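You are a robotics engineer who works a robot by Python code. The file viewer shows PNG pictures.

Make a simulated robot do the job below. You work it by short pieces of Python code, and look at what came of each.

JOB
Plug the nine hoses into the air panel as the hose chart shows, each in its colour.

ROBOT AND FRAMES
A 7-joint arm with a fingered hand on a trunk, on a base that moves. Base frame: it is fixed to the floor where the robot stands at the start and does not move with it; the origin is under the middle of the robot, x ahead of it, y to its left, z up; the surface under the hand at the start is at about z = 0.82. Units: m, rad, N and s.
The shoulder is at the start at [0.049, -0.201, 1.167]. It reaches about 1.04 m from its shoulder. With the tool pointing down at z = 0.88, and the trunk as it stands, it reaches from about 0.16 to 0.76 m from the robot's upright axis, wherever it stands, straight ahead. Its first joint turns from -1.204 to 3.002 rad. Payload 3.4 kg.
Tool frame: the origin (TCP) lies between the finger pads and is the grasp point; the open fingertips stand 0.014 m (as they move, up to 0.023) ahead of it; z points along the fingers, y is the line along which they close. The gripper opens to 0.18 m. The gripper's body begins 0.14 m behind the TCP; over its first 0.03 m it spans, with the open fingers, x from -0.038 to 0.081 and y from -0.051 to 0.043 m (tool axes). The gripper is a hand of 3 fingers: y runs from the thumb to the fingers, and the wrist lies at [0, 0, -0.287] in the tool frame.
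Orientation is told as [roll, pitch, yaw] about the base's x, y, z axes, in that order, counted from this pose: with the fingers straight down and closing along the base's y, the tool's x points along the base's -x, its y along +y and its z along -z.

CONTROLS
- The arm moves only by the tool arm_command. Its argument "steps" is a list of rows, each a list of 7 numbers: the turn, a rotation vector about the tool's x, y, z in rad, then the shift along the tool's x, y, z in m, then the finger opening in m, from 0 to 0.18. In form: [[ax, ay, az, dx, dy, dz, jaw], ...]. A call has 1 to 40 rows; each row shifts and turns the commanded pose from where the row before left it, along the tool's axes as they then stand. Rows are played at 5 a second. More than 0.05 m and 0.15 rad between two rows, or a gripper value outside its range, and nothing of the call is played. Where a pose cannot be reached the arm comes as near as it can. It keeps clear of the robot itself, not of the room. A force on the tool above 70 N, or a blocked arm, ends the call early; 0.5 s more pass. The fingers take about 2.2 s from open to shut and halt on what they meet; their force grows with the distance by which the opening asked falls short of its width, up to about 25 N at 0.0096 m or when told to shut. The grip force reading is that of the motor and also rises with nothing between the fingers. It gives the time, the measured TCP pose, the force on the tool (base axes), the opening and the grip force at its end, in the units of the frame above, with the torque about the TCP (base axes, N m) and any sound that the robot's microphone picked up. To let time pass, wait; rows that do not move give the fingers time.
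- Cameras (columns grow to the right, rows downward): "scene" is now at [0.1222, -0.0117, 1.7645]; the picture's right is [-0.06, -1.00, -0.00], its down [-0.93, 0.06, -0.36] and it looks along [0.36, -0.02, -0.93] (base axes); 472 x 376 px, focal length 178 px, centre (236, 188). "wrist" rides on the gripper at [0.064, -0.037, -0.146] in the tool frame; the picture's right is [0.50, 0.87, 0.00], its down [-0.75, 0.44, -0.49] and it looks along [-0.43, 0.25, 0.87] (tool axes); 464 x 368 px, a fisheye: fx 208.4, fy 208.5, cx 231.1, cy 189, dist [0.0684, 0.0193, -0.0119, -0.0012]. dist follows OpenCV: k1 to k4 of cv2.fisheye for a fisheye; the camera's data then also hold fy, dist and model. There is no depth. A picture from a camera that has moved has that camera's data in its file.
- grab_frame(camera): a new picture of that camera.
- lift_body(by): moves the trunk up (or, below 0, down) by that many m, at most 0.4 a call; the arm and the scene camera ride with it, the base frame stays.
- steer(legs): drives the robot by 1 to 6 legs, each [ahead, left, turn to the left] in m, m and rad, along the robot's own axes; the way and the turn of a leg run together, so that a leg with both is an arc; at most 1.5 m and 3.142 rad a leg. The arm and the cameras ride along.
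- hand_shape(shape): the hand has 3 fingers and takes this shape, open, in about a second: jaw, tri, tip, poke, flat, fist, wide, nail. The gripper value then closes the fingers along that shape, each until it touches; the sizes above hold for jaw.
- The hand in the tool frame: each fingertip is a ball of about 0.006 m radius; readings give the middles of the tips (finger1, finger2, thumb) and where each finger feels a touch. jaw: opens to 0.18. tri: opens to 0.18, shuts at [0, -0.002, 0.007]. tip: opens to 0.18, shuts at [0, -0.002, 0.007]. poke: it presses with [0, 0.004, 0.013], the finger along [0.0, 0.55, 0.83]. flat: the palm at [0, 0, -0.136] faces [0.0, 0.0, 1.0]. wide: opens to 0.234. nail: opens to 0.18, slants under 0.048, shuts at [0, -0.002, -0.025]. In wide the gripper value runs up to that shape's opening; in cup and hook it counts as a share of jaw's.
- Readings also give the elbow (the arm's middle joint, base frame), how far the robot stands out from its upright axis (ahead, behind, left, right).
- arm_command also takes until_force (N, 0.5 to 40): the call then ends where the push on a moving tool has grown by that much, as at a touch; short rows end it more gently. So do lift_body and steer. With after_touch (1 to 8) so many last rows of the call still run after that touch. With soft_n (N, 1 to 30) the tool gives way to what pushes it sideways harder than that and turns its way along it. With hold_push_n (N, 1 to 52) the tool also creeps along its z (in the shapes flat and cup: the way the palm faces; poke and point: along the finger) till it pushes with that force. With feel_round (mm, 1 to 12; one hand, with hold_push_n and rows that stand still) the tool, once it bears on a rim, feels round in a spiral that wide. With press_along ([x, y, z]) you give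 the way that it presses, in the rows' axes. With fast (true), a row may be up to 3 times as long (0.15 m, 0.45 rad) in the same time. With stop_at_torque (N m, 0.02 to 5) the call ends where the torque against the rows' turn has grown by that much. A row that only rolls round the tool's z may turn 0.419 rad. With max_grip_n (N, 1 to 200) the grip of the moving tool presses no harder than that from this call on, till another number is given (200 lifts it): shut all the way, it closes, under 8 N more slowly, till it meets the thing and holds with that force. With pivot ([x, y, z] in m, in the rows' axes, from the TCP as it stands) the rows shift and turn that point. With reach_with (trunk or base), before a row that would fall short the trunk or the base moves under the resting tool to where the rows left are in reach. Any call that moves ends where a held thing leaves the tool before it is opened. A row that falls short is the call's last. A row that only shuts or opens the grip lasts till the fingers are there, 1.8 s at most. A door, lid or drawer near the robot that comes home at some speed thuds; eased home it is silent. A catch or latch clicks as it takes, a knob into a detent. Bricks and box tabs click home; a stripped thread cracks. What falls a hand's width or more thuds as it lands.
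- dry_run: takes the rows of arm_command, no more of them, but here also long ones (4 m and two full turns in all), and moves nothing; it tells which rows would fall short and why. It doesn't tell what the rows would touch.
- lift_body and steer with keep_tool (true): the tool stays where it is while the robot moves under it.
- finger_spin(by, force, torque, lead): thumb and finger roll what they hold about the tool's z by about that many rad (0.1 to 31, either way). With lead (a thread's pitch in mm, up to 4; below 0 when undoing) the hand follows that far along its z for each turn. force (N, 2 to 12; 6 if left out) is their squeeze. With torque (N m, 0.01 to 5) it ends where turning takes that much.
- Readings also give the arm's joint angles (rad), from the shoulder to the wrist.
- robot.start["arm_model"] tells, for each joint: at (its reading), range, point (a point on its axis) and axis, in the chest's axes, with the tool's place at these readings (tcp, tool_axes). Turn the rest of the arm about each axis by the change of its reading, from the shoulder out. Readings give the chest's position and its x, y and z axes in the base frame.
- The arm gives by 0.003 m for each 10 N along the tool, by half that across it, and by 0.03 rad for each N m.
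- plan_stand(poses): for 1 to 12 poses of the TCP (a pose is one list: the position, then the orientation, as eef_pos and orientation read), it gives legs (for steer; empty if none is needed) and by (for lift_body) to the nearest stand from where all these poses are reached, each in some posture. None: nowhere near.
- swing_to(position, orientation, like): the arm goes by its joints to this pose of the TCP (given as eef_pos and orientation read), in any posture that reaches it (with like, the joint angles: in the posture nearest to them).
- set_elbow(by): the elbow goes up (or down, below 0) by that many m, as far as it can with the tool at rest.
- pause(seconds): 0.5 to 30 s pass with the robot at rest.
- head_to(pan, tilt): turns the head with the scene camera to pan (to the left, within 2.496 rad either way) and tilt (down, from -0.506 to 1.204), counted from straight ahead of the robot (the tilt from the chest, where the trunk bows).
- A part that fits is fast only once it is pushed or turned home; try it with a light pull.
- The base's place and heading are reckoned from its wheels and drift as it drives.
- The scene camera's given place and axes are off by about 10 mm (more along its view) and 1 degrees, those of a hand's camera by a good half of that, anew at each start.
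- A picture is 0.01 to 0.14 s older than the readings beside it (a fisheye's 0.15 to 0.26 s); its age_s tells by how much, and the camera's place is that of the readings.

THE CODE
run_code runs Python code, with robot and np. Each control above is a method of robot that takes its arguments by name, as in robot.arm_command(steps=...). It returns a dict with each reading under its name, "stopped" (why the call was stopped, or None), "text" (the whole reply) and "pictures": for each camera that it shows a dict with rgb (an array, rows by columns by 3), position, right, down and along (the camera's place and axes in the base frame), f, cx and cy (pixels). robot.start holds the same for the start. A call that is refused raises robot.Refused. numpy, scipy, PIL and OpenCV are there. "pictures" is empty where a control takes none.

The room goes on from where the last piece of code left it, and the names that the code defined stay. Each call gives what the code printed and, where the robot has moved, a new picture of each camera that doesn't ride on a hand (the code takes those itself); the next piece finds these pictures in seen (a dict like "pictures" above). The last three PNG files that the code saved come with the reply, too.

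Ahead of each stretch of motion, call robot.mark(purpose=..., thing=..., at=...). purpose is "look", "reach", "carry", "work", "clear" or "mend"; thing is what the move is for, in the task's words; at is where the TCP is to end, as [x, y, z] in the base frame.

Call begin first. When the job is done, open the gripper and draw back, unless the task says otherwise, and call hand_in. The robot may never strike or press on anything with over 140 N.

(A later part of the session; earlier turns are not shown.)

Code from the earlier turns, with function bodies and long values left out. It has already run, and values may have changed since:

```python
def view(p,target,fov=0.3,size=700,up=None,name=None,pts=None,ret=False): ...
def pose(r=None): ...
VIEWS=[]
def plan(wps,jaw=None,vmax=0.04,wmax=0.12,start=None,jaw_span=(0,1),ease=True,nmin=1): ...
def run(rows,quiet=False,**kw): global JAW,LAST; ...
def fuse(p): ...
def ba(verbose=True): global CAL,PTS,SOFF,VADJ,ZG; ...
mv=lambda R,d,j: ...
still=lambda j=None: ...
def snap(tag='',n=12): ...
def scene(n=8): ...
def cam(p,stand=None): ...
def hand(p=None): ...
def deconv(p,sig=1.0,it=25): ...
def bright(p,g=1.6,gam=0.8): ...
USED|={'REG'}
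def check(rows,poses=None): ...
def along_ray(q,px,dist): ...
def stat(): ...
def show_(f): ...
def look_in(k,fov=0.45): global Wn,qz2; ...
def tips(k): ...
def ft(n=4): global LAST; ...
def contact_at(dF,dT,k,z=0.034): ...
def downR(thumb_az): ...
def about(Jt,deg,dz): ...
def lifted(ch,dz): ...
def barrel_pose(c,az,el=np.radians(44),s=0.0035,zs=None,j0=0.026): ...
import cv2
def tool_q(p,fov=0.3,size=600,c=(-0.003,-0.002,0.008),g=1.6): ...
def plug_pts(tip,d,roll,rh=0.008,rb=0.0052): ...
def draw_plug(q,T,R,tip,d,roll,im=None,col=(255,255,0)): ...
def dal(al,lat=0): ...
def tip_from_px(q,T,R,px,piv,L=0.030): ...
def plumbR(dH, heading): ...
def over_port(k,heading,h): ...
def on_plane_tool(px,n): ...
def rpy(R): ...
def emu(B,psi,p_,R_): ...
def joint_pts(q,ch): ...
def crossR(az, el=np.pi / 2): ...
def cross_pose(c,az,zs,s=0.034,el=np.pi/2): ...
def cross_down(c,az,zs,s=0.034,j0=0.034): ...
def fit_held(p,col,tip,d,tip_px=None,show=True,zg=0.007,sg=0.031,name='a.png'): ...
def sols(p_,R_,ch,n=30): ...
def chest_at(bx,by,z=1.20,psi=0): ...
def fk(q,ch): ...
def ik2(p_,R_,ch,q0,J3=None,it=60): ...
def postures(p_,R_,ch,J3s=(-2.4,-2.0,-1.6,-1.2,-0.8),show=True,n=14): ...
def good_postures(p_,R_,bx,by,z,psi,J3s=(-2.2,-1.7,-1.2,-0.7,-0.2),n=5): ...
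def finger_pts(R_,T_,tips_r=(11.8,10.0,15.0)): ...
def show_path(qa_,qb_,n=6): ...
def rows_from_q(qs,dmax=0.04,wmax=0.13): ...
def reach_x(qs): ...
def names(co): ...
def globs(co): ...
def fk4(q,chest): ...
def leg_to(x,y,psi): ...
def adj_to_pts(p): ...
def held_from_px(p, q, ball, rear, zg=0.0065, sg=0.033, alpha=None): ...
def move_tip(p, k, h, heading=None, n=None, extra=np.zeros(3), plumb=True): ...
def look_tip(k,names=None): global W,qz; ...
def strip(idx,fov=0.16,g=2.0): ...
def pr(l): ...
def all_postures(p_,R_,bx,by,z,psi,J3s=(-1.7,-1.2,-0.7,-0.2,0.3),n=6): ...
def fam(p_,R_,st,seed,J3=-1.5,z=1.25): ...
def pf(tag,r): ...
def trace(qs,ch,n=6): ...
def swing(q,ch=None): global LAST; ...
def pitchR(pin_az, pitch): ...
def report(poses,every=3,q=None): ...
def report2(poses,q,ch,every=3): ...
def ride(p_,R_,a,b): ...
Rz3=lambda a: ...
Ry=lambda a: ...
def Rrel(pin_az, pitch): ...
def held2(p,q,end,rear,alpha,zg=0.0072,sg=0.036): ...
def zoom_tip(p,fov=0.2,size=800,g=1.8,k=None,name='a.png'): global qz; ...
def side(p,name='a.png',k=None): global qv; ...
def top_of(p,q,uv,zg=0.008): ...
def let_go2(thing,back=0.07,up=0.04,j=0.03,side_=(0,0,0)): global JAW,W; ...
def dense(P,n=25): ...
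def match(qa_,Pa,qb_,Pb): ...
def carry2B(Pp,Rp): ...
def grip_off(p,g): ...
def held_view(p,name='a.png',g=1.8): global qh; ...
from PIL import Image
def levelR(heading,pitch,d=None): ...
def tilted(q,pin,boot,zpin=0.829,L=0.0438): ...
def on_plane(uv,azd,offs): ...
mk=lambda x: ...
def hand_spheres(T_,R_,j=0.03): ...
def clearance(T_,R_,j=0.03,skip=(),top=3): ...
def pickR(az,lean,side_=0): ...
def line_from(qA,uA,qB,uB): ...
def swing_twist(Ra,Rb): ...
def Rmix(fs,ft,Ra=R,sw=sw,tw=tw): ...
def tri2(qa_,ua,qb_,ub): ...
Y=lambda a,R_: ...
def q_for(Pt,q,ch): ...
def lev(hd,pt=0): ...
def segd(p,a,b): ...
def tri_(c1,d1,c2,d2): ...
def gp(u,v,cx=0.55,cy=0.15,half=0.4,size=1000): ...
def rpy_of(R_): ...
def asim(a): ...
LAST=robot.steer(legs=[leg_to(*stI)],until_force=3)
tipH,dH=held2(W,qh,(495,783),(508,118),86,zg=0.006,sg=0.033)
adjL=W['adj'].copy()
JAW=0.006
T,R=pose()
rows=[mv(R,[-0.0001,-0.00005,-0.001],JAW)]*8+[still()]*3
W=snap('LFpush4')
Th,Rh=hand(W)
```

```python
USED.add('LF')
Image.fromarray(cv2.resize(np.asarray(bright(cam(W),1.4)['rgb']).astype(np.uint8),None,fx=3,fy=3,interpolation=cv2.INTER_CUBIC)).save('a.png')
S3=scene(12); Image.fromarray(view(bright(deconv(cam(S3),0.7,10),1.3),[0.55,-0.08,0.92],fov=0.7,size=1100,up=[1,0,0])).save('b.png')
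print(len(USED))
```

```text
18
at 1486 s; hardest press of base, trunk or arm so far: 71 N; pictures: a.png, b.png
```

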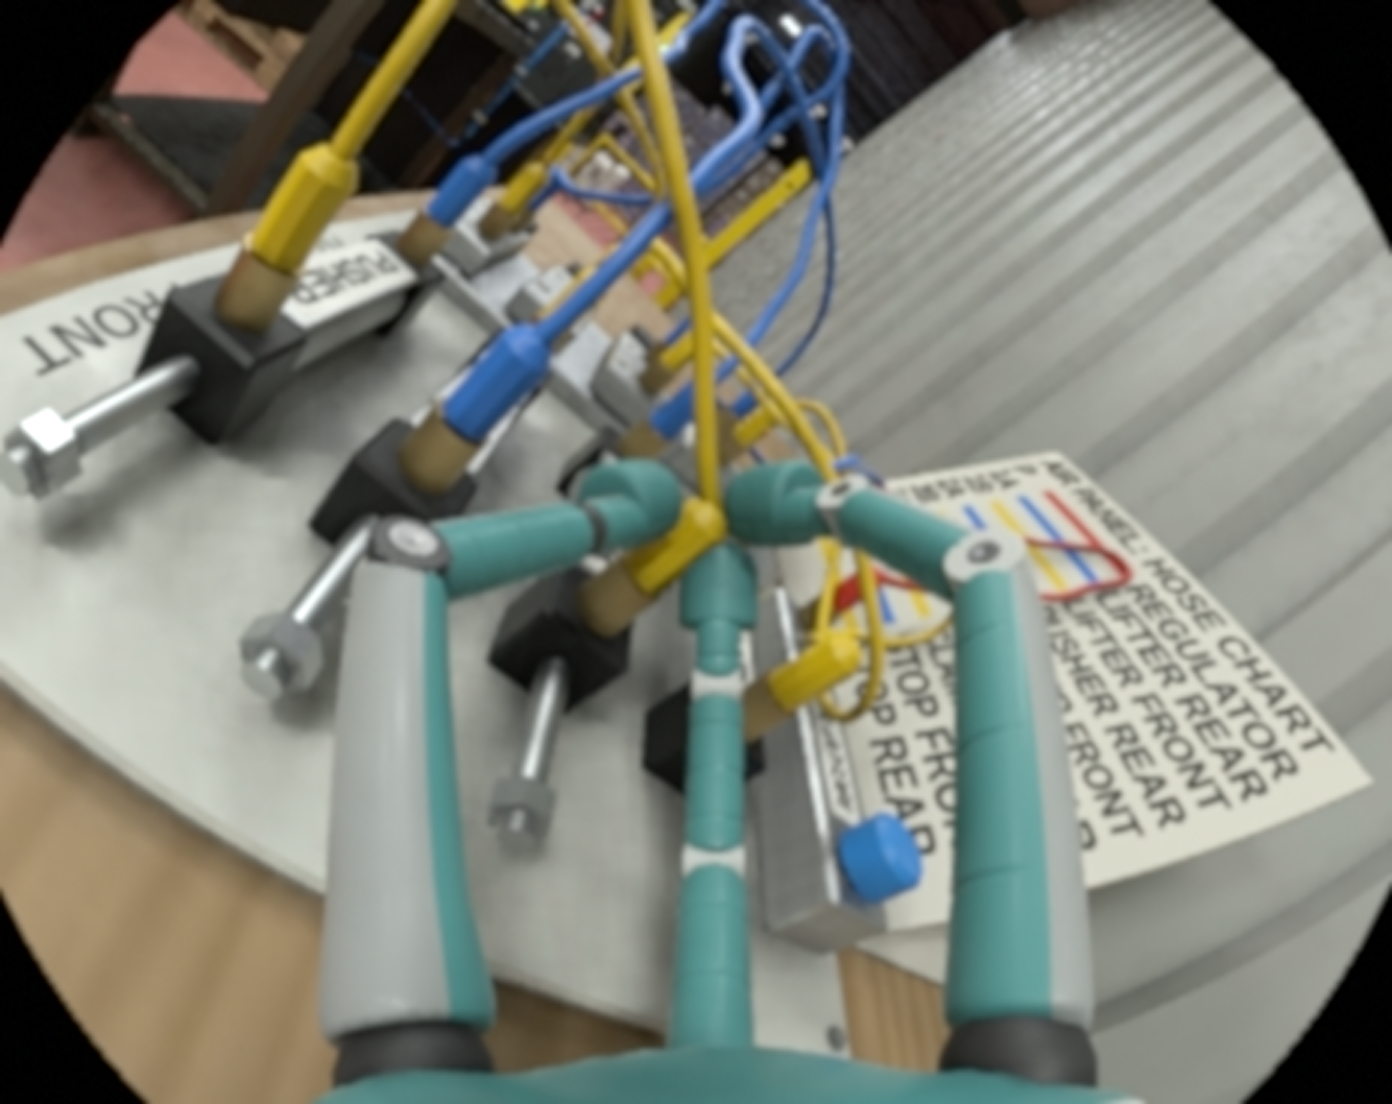

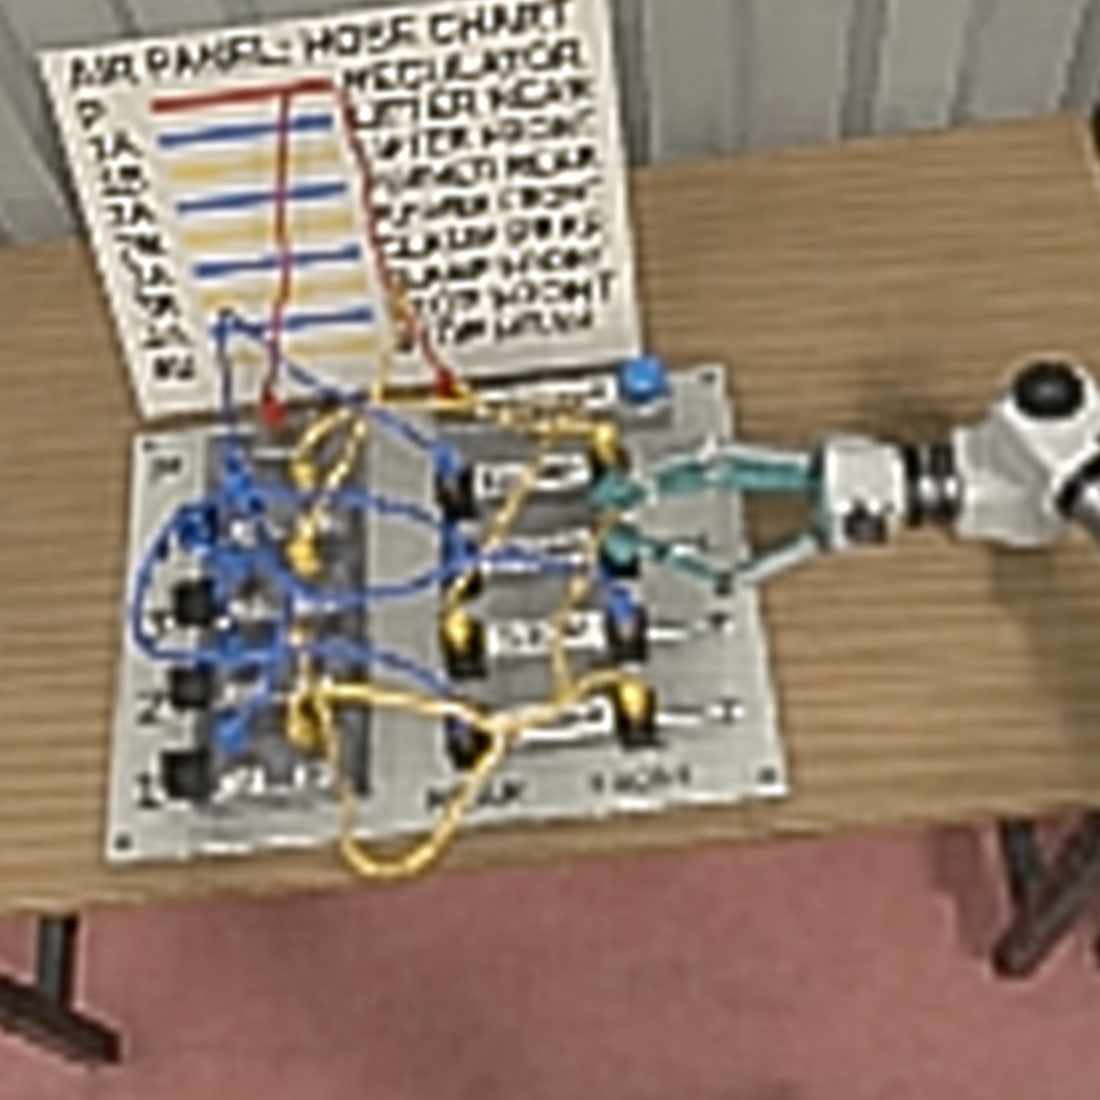

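```python
T,R=pose(); b=-R[:,2]*[1,1,0]; b/=np.linalg.norm(b)
r1=[mv(R,[0,0,0.006],0.016),mv(R,[0,0,0.005],0.021),mv(R,[0,0,0.005]+b*0.003,0.026)]
JAW=0.026; T1=T+[0,0,0.016]+b*0.003
a=np.array([0.575,-0.30,1.02]); Rf=pitchR(-85,76)
rows,poses=plan([(T1+b*0.05+[0,0,0.008],R),(T1+b*0.11+[0,0,0.04],R),(a,Rf)],start=(T1,R),vmax=0.024,wmax=0.08,jaw=0.12,jaw_span=(0.4,1.0))
report(poses,3)
if check(r1+rows):
    robot.mark(purpose='clear',thing='yellow plug in LIFTER FRONT',at=[float(v) for v in a])
    run(r1+rows+[still(0.12)]*2,quiet=True,max_grip_n=10); stat()
W=snap('final',30)
Image.fromarray(cv2.resize(np.asarray(bright(deconv(cam(W),0.8,10),1.3)['rgb']).astype(np.uint8),None,fx=3.5,fy=3.5,interpolation=cv2.INTER_CUBIC)).save('a.png')
S4=scene(20); Image.fromarray(view(bright(deconv(cam(S4),0.7,10),1.3),[0.55,-0.02,0.92],fov=0.62,size=1100,up=[1,0,0])).save('b.png')
```

```text
0 tcp [0.59, -0.14, 0.92] q [0.74, 0.58, -0.79, 1.31, 2.38, -1.14, -0.28] e0.000 el [0.26, -0.56, 1.03] fe [0.59, -0.42, 1.05] w [0.59, -0.37, 0.94]
3 tcp [0.59, -0.2, 0.94] q [0.65, 0.59, -0.55, 1.31, 2.26, -1.31, -0.2] e0.000 el [0.24, -0.56, 1.01] fe [0.58, -0.48, 1.06] w [0.59, -0.43, 0.95]
6 tcp [0.59, -0.26, 0.97] q [0.64, 0.63, -0.4, 1.35, 2.19, -1.43, -0.09] e0.000 el [0.23, -0.58, 1.02] fe [0.57, -0.53, 1.11] w [0.6, -0.49, 0.99]
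9 tcp [0.58, -0.3, 1.01] q [0.72, 0.73, -0.4, 1.47, 2.12, -1.53, 0.07] e0.000 el [0.24, -0.61, 1.06] fe [0.56, -0.54, 1.19] w [0.59, -0.52, 1.08]
10 tcp [0.57, -0.3, 1.02] q [0.74, 0.74, -0.4, 1.48, 2.11, -1.54, 0.09] e0.000 el [0.24, -0.61, 1.06] fe [0.55, -0.54, 1.21] w [0.59, -0.52, 1.09]
14 every row is in reach
None w 0.121 0.1 F [-0.38, -0.08, 0.02] [[0.0575, 0.033, 0.0066], [-0.0572, 0.0323, 0.0085], [0.0, -0.0668, 0.0075]] touch None pinch [ 0.5731 -0.2973  1.0083] None
at 1490 s; hardest press of base, trunk or arm so far: 71 N; pictures: scene, a.png, b.png
```

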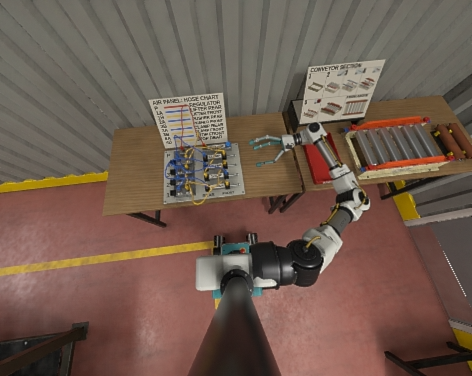

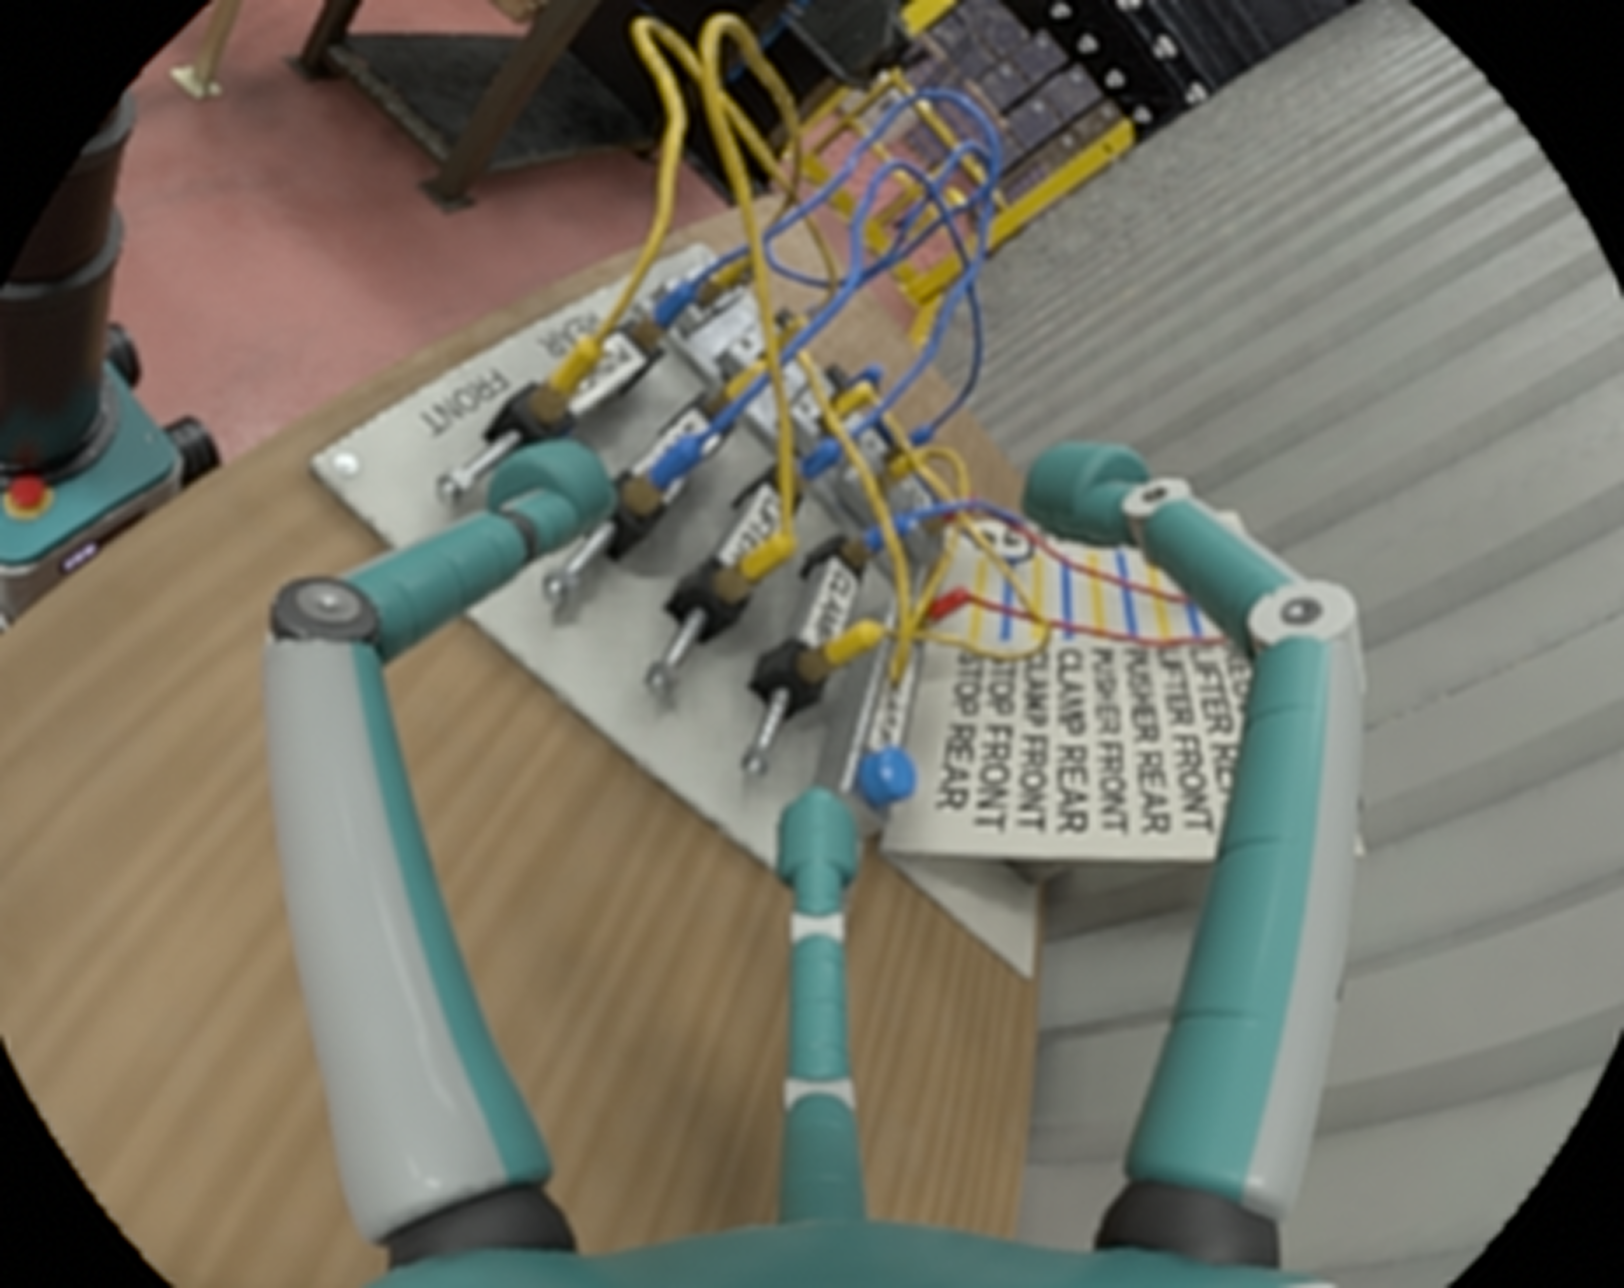

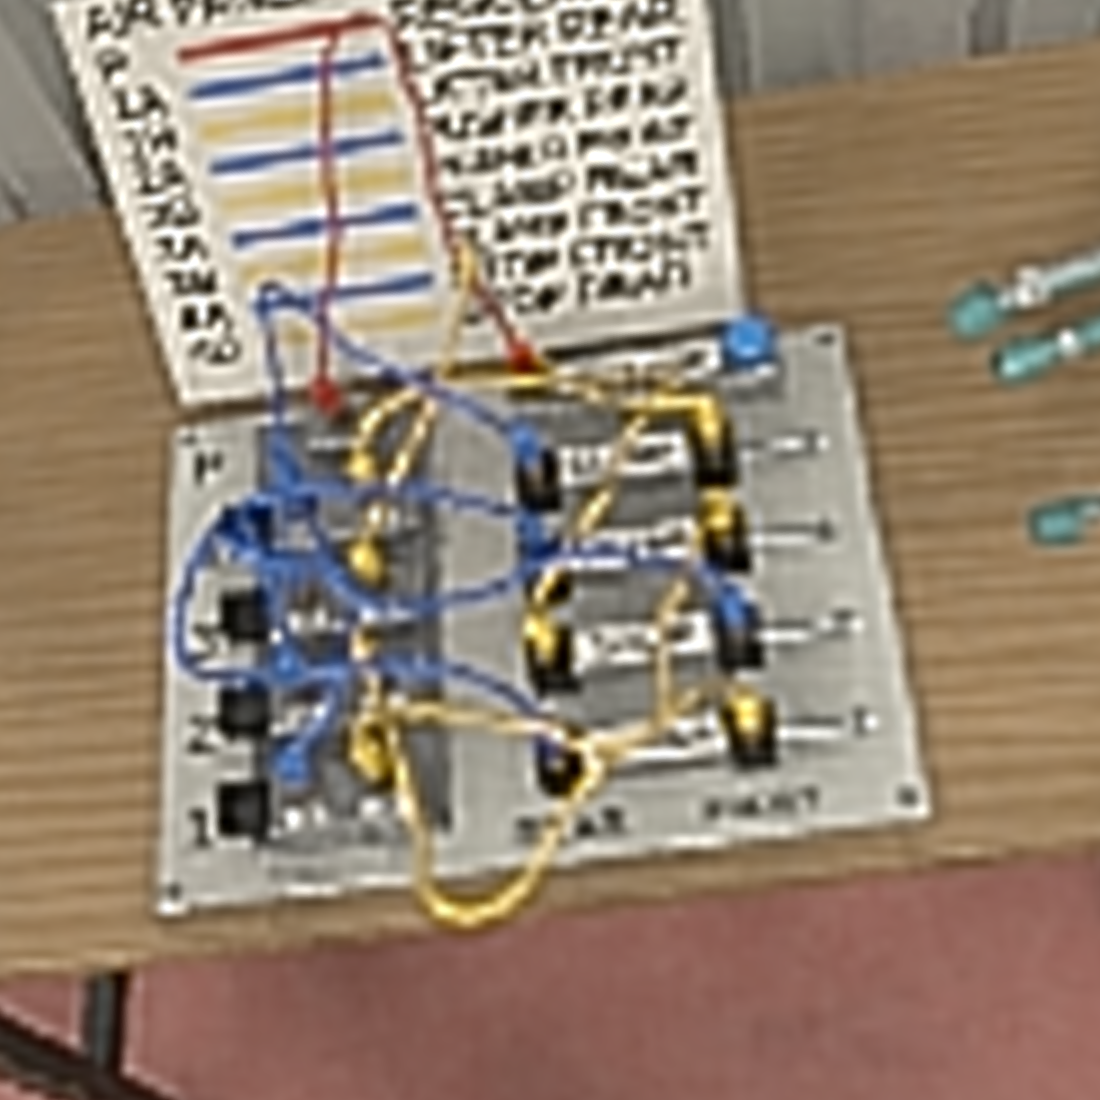

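```python
tags=['rel1B','pre last','pre last2','up last','ride last','standoff LF','LFpush4','final']
VV={}
for p in VIEWS[-40:]:
    if p['tag'] in tags: VV[p['tag']]=p
CC={}
for t,p in VV.items():
    pp=fuse(p); pp.pop('adj',None); CC[t]=(bright(deconv(cam(pp),0.9,12),1.5),p['stand'])
def tile(t,k,size=260):
    c,st=CC[t]; P=np.array(PTS[k])+([0,0,0] if st==18 else [0.0063,-0.0066,0])+[0,0,0.008]
    dist=np.linalg.norm(P-c['position']); im=view(c,P,fov=0.085/dist,size=size,up=[0,0,1])
    cv2.putText(im,k+' '+t,(3,14),0,0.45,(255,255,255),2); cv2.putText(im,k+' '+t,(3,14),0,0.45,(0,0,0),1); return im
cyl=['PF','SF','LF','CF','PR','SR','LR','CR','REG']
rowsI=[np.hstack([tile(t,k,210) for k in cyl]) for t in ('final','LFpush4','standoff LF','rel1B')]
Image.fromarray(np.vstack(rowsI)).save('a.png')
val=['1A','2A','3A','4A','P','1B','2B','3B','4B']
rowsI=[np.hstack([tile(t,k,210) for k in val]) for t in ('final','LFpush4','pre last','pre last2','rel1B')]
Image.fromarray(np.vstack(rowsI)).save('b.png')
```

```text
at 1490 s; hardest press of base, trunk or arm so far: 71 N; pictures: a.png, b.png
```

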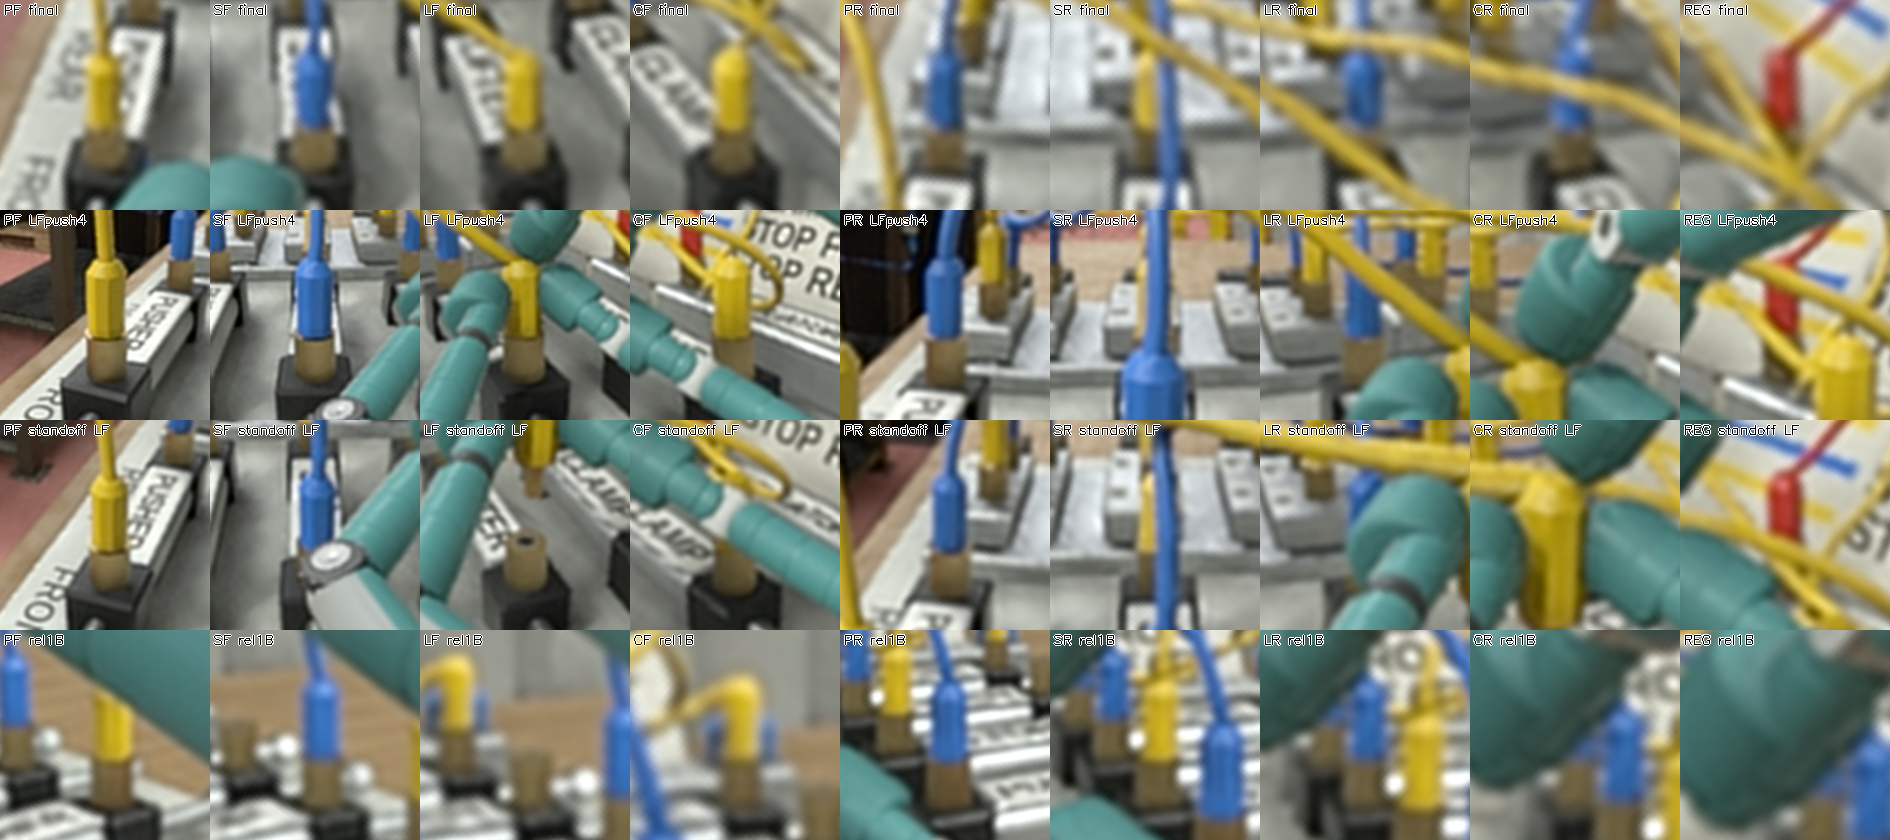

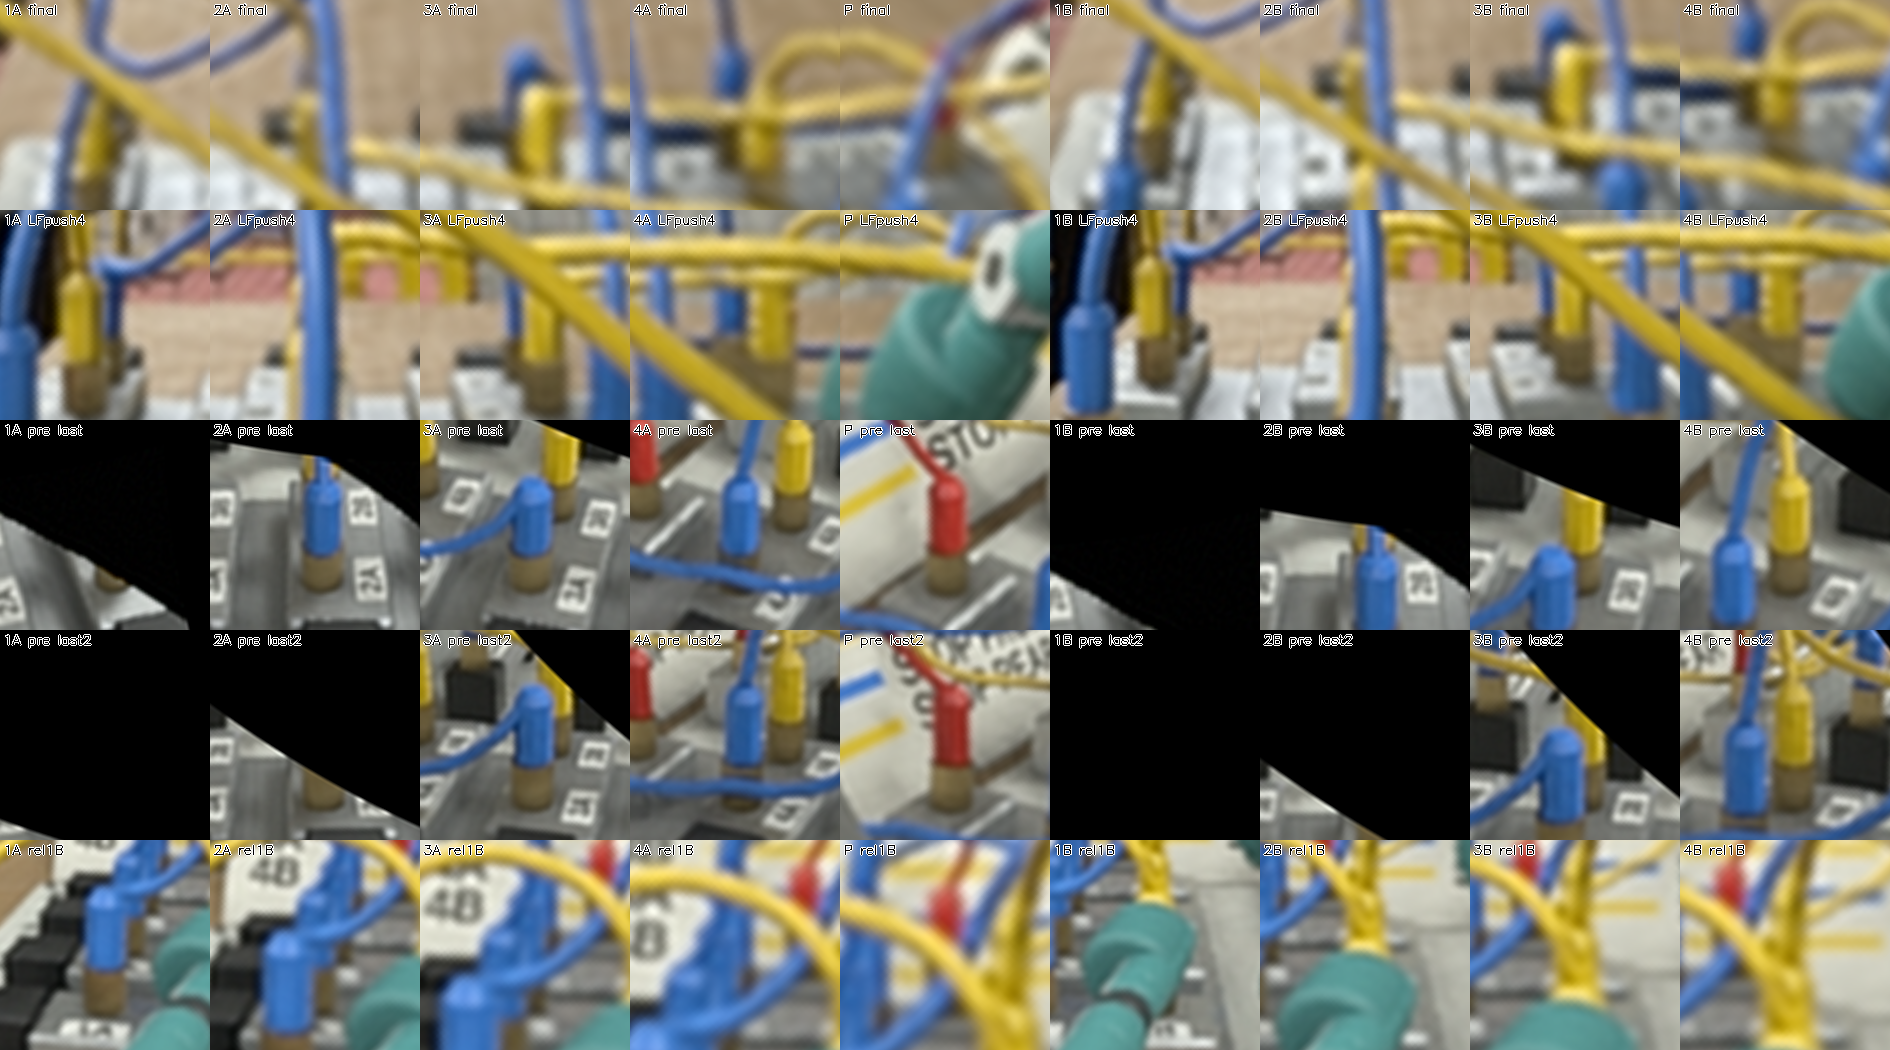

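```python
def tile2(p,k,size=230):
    pp=fuse(p); pp.pop('adj',None); c=bright(deconv(cam(pp),0.9,10),1.5)
    P=np.array(PTS[k])+([0,0,0] if p['stand']==18 else [0.0063,-0.0066,0])+[0,0,0.008]
    dist=np.linalg.norm(P-c['position']); im=view(c,P,fov=0.085/dist,size=size,up=[0,0,1])
    cv2.putText(im,k+' '+p['tag'][:16],(3,14),0,0.45,(255,255,255),2); cv2.putText(im,k+' '+p['tag'][:16],(3,14),0,0.45,(0,0,0),1); return im
print([(i,p['tag'],p['stand']) for i,p in enumerate(VIEWS) if i>=len(VIEWS)-42])
sel=[VV['up last'],VV['ride last']]+[p for p in VIEWS[-42:] if p['tag'] in ('over LF','lifted last')]+[VIEWS[i] for i in (-42,-36,-32,-29)]
Image.fromarray(np.vstack([np.hstack([tile2(p,k) for p in sel]) for k in ('2B','REG','CR','SR')])).save('a.png')
```

```text
[(491, 'front 1A', 14), (492, 'over 1A', 14), (493, 'at 1A', 14), (494, 'at 1A', 14), (495, 'at 1A', 14), (496, 'at 1A', 14), (497, 'released', 14), (498, 'over Y3', 15), (499, 'near Y3', 15), (500, 'down Y3', 15), (501, 'closed Y3', 15), (502, 'back Y3', 16), (503, 'front 1B', 16), (504, 'over 1B', 16), (505, 'over 1B', 16), (506, 'at 1B', 16), (507, 'at 1B', 16), (508, 'at 1B', 16), (509, '1Brim', 16), (510, '1Btry', 16), (511, '1Bpush', 16), (512, '1Bpush2', 16), (513, 'rel1B', 16), (514, 'pre last', 17), (515, 'pre last2', 17), (516, 'down last', 17), (517, 'closed last', 17), (518, 'lifted last', 17), (519, 'up last', 17), (520, 'ride last', 18), (521, 'standoff LF', 18), (522, 'over LF', 18), (523, 'LFtry', 18), (524, 'LFtry2', 18), (525, 'LFtry3', 18), (526, 'LFup', 18), (527, 'LFtry4', 18), (528, 'LFpush', 18), (529, 'LFpush2', 18), (530, 'LFpush3', 18), (531, 'LFpush4', 18), (532, 'final', 18)]
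at 1490 s; hardest press of base, trunk or arm so far: 71 N; pictures: a.png
```

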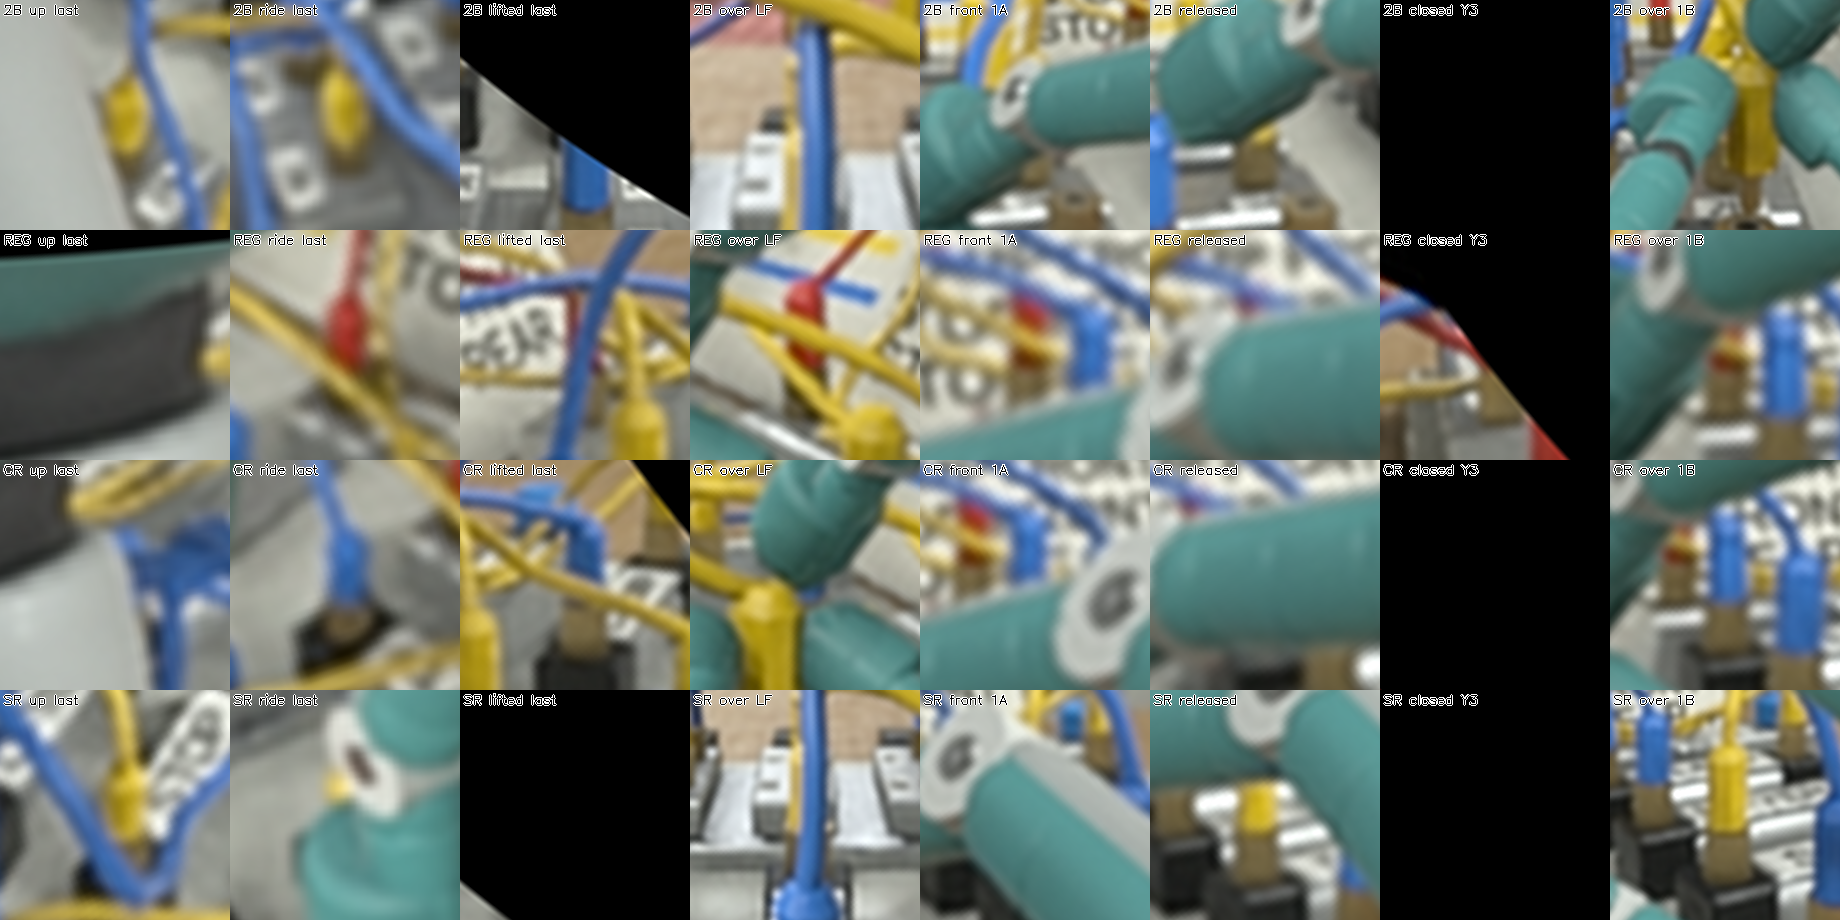

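Request:
hand_in()

```text
Handed in.
```

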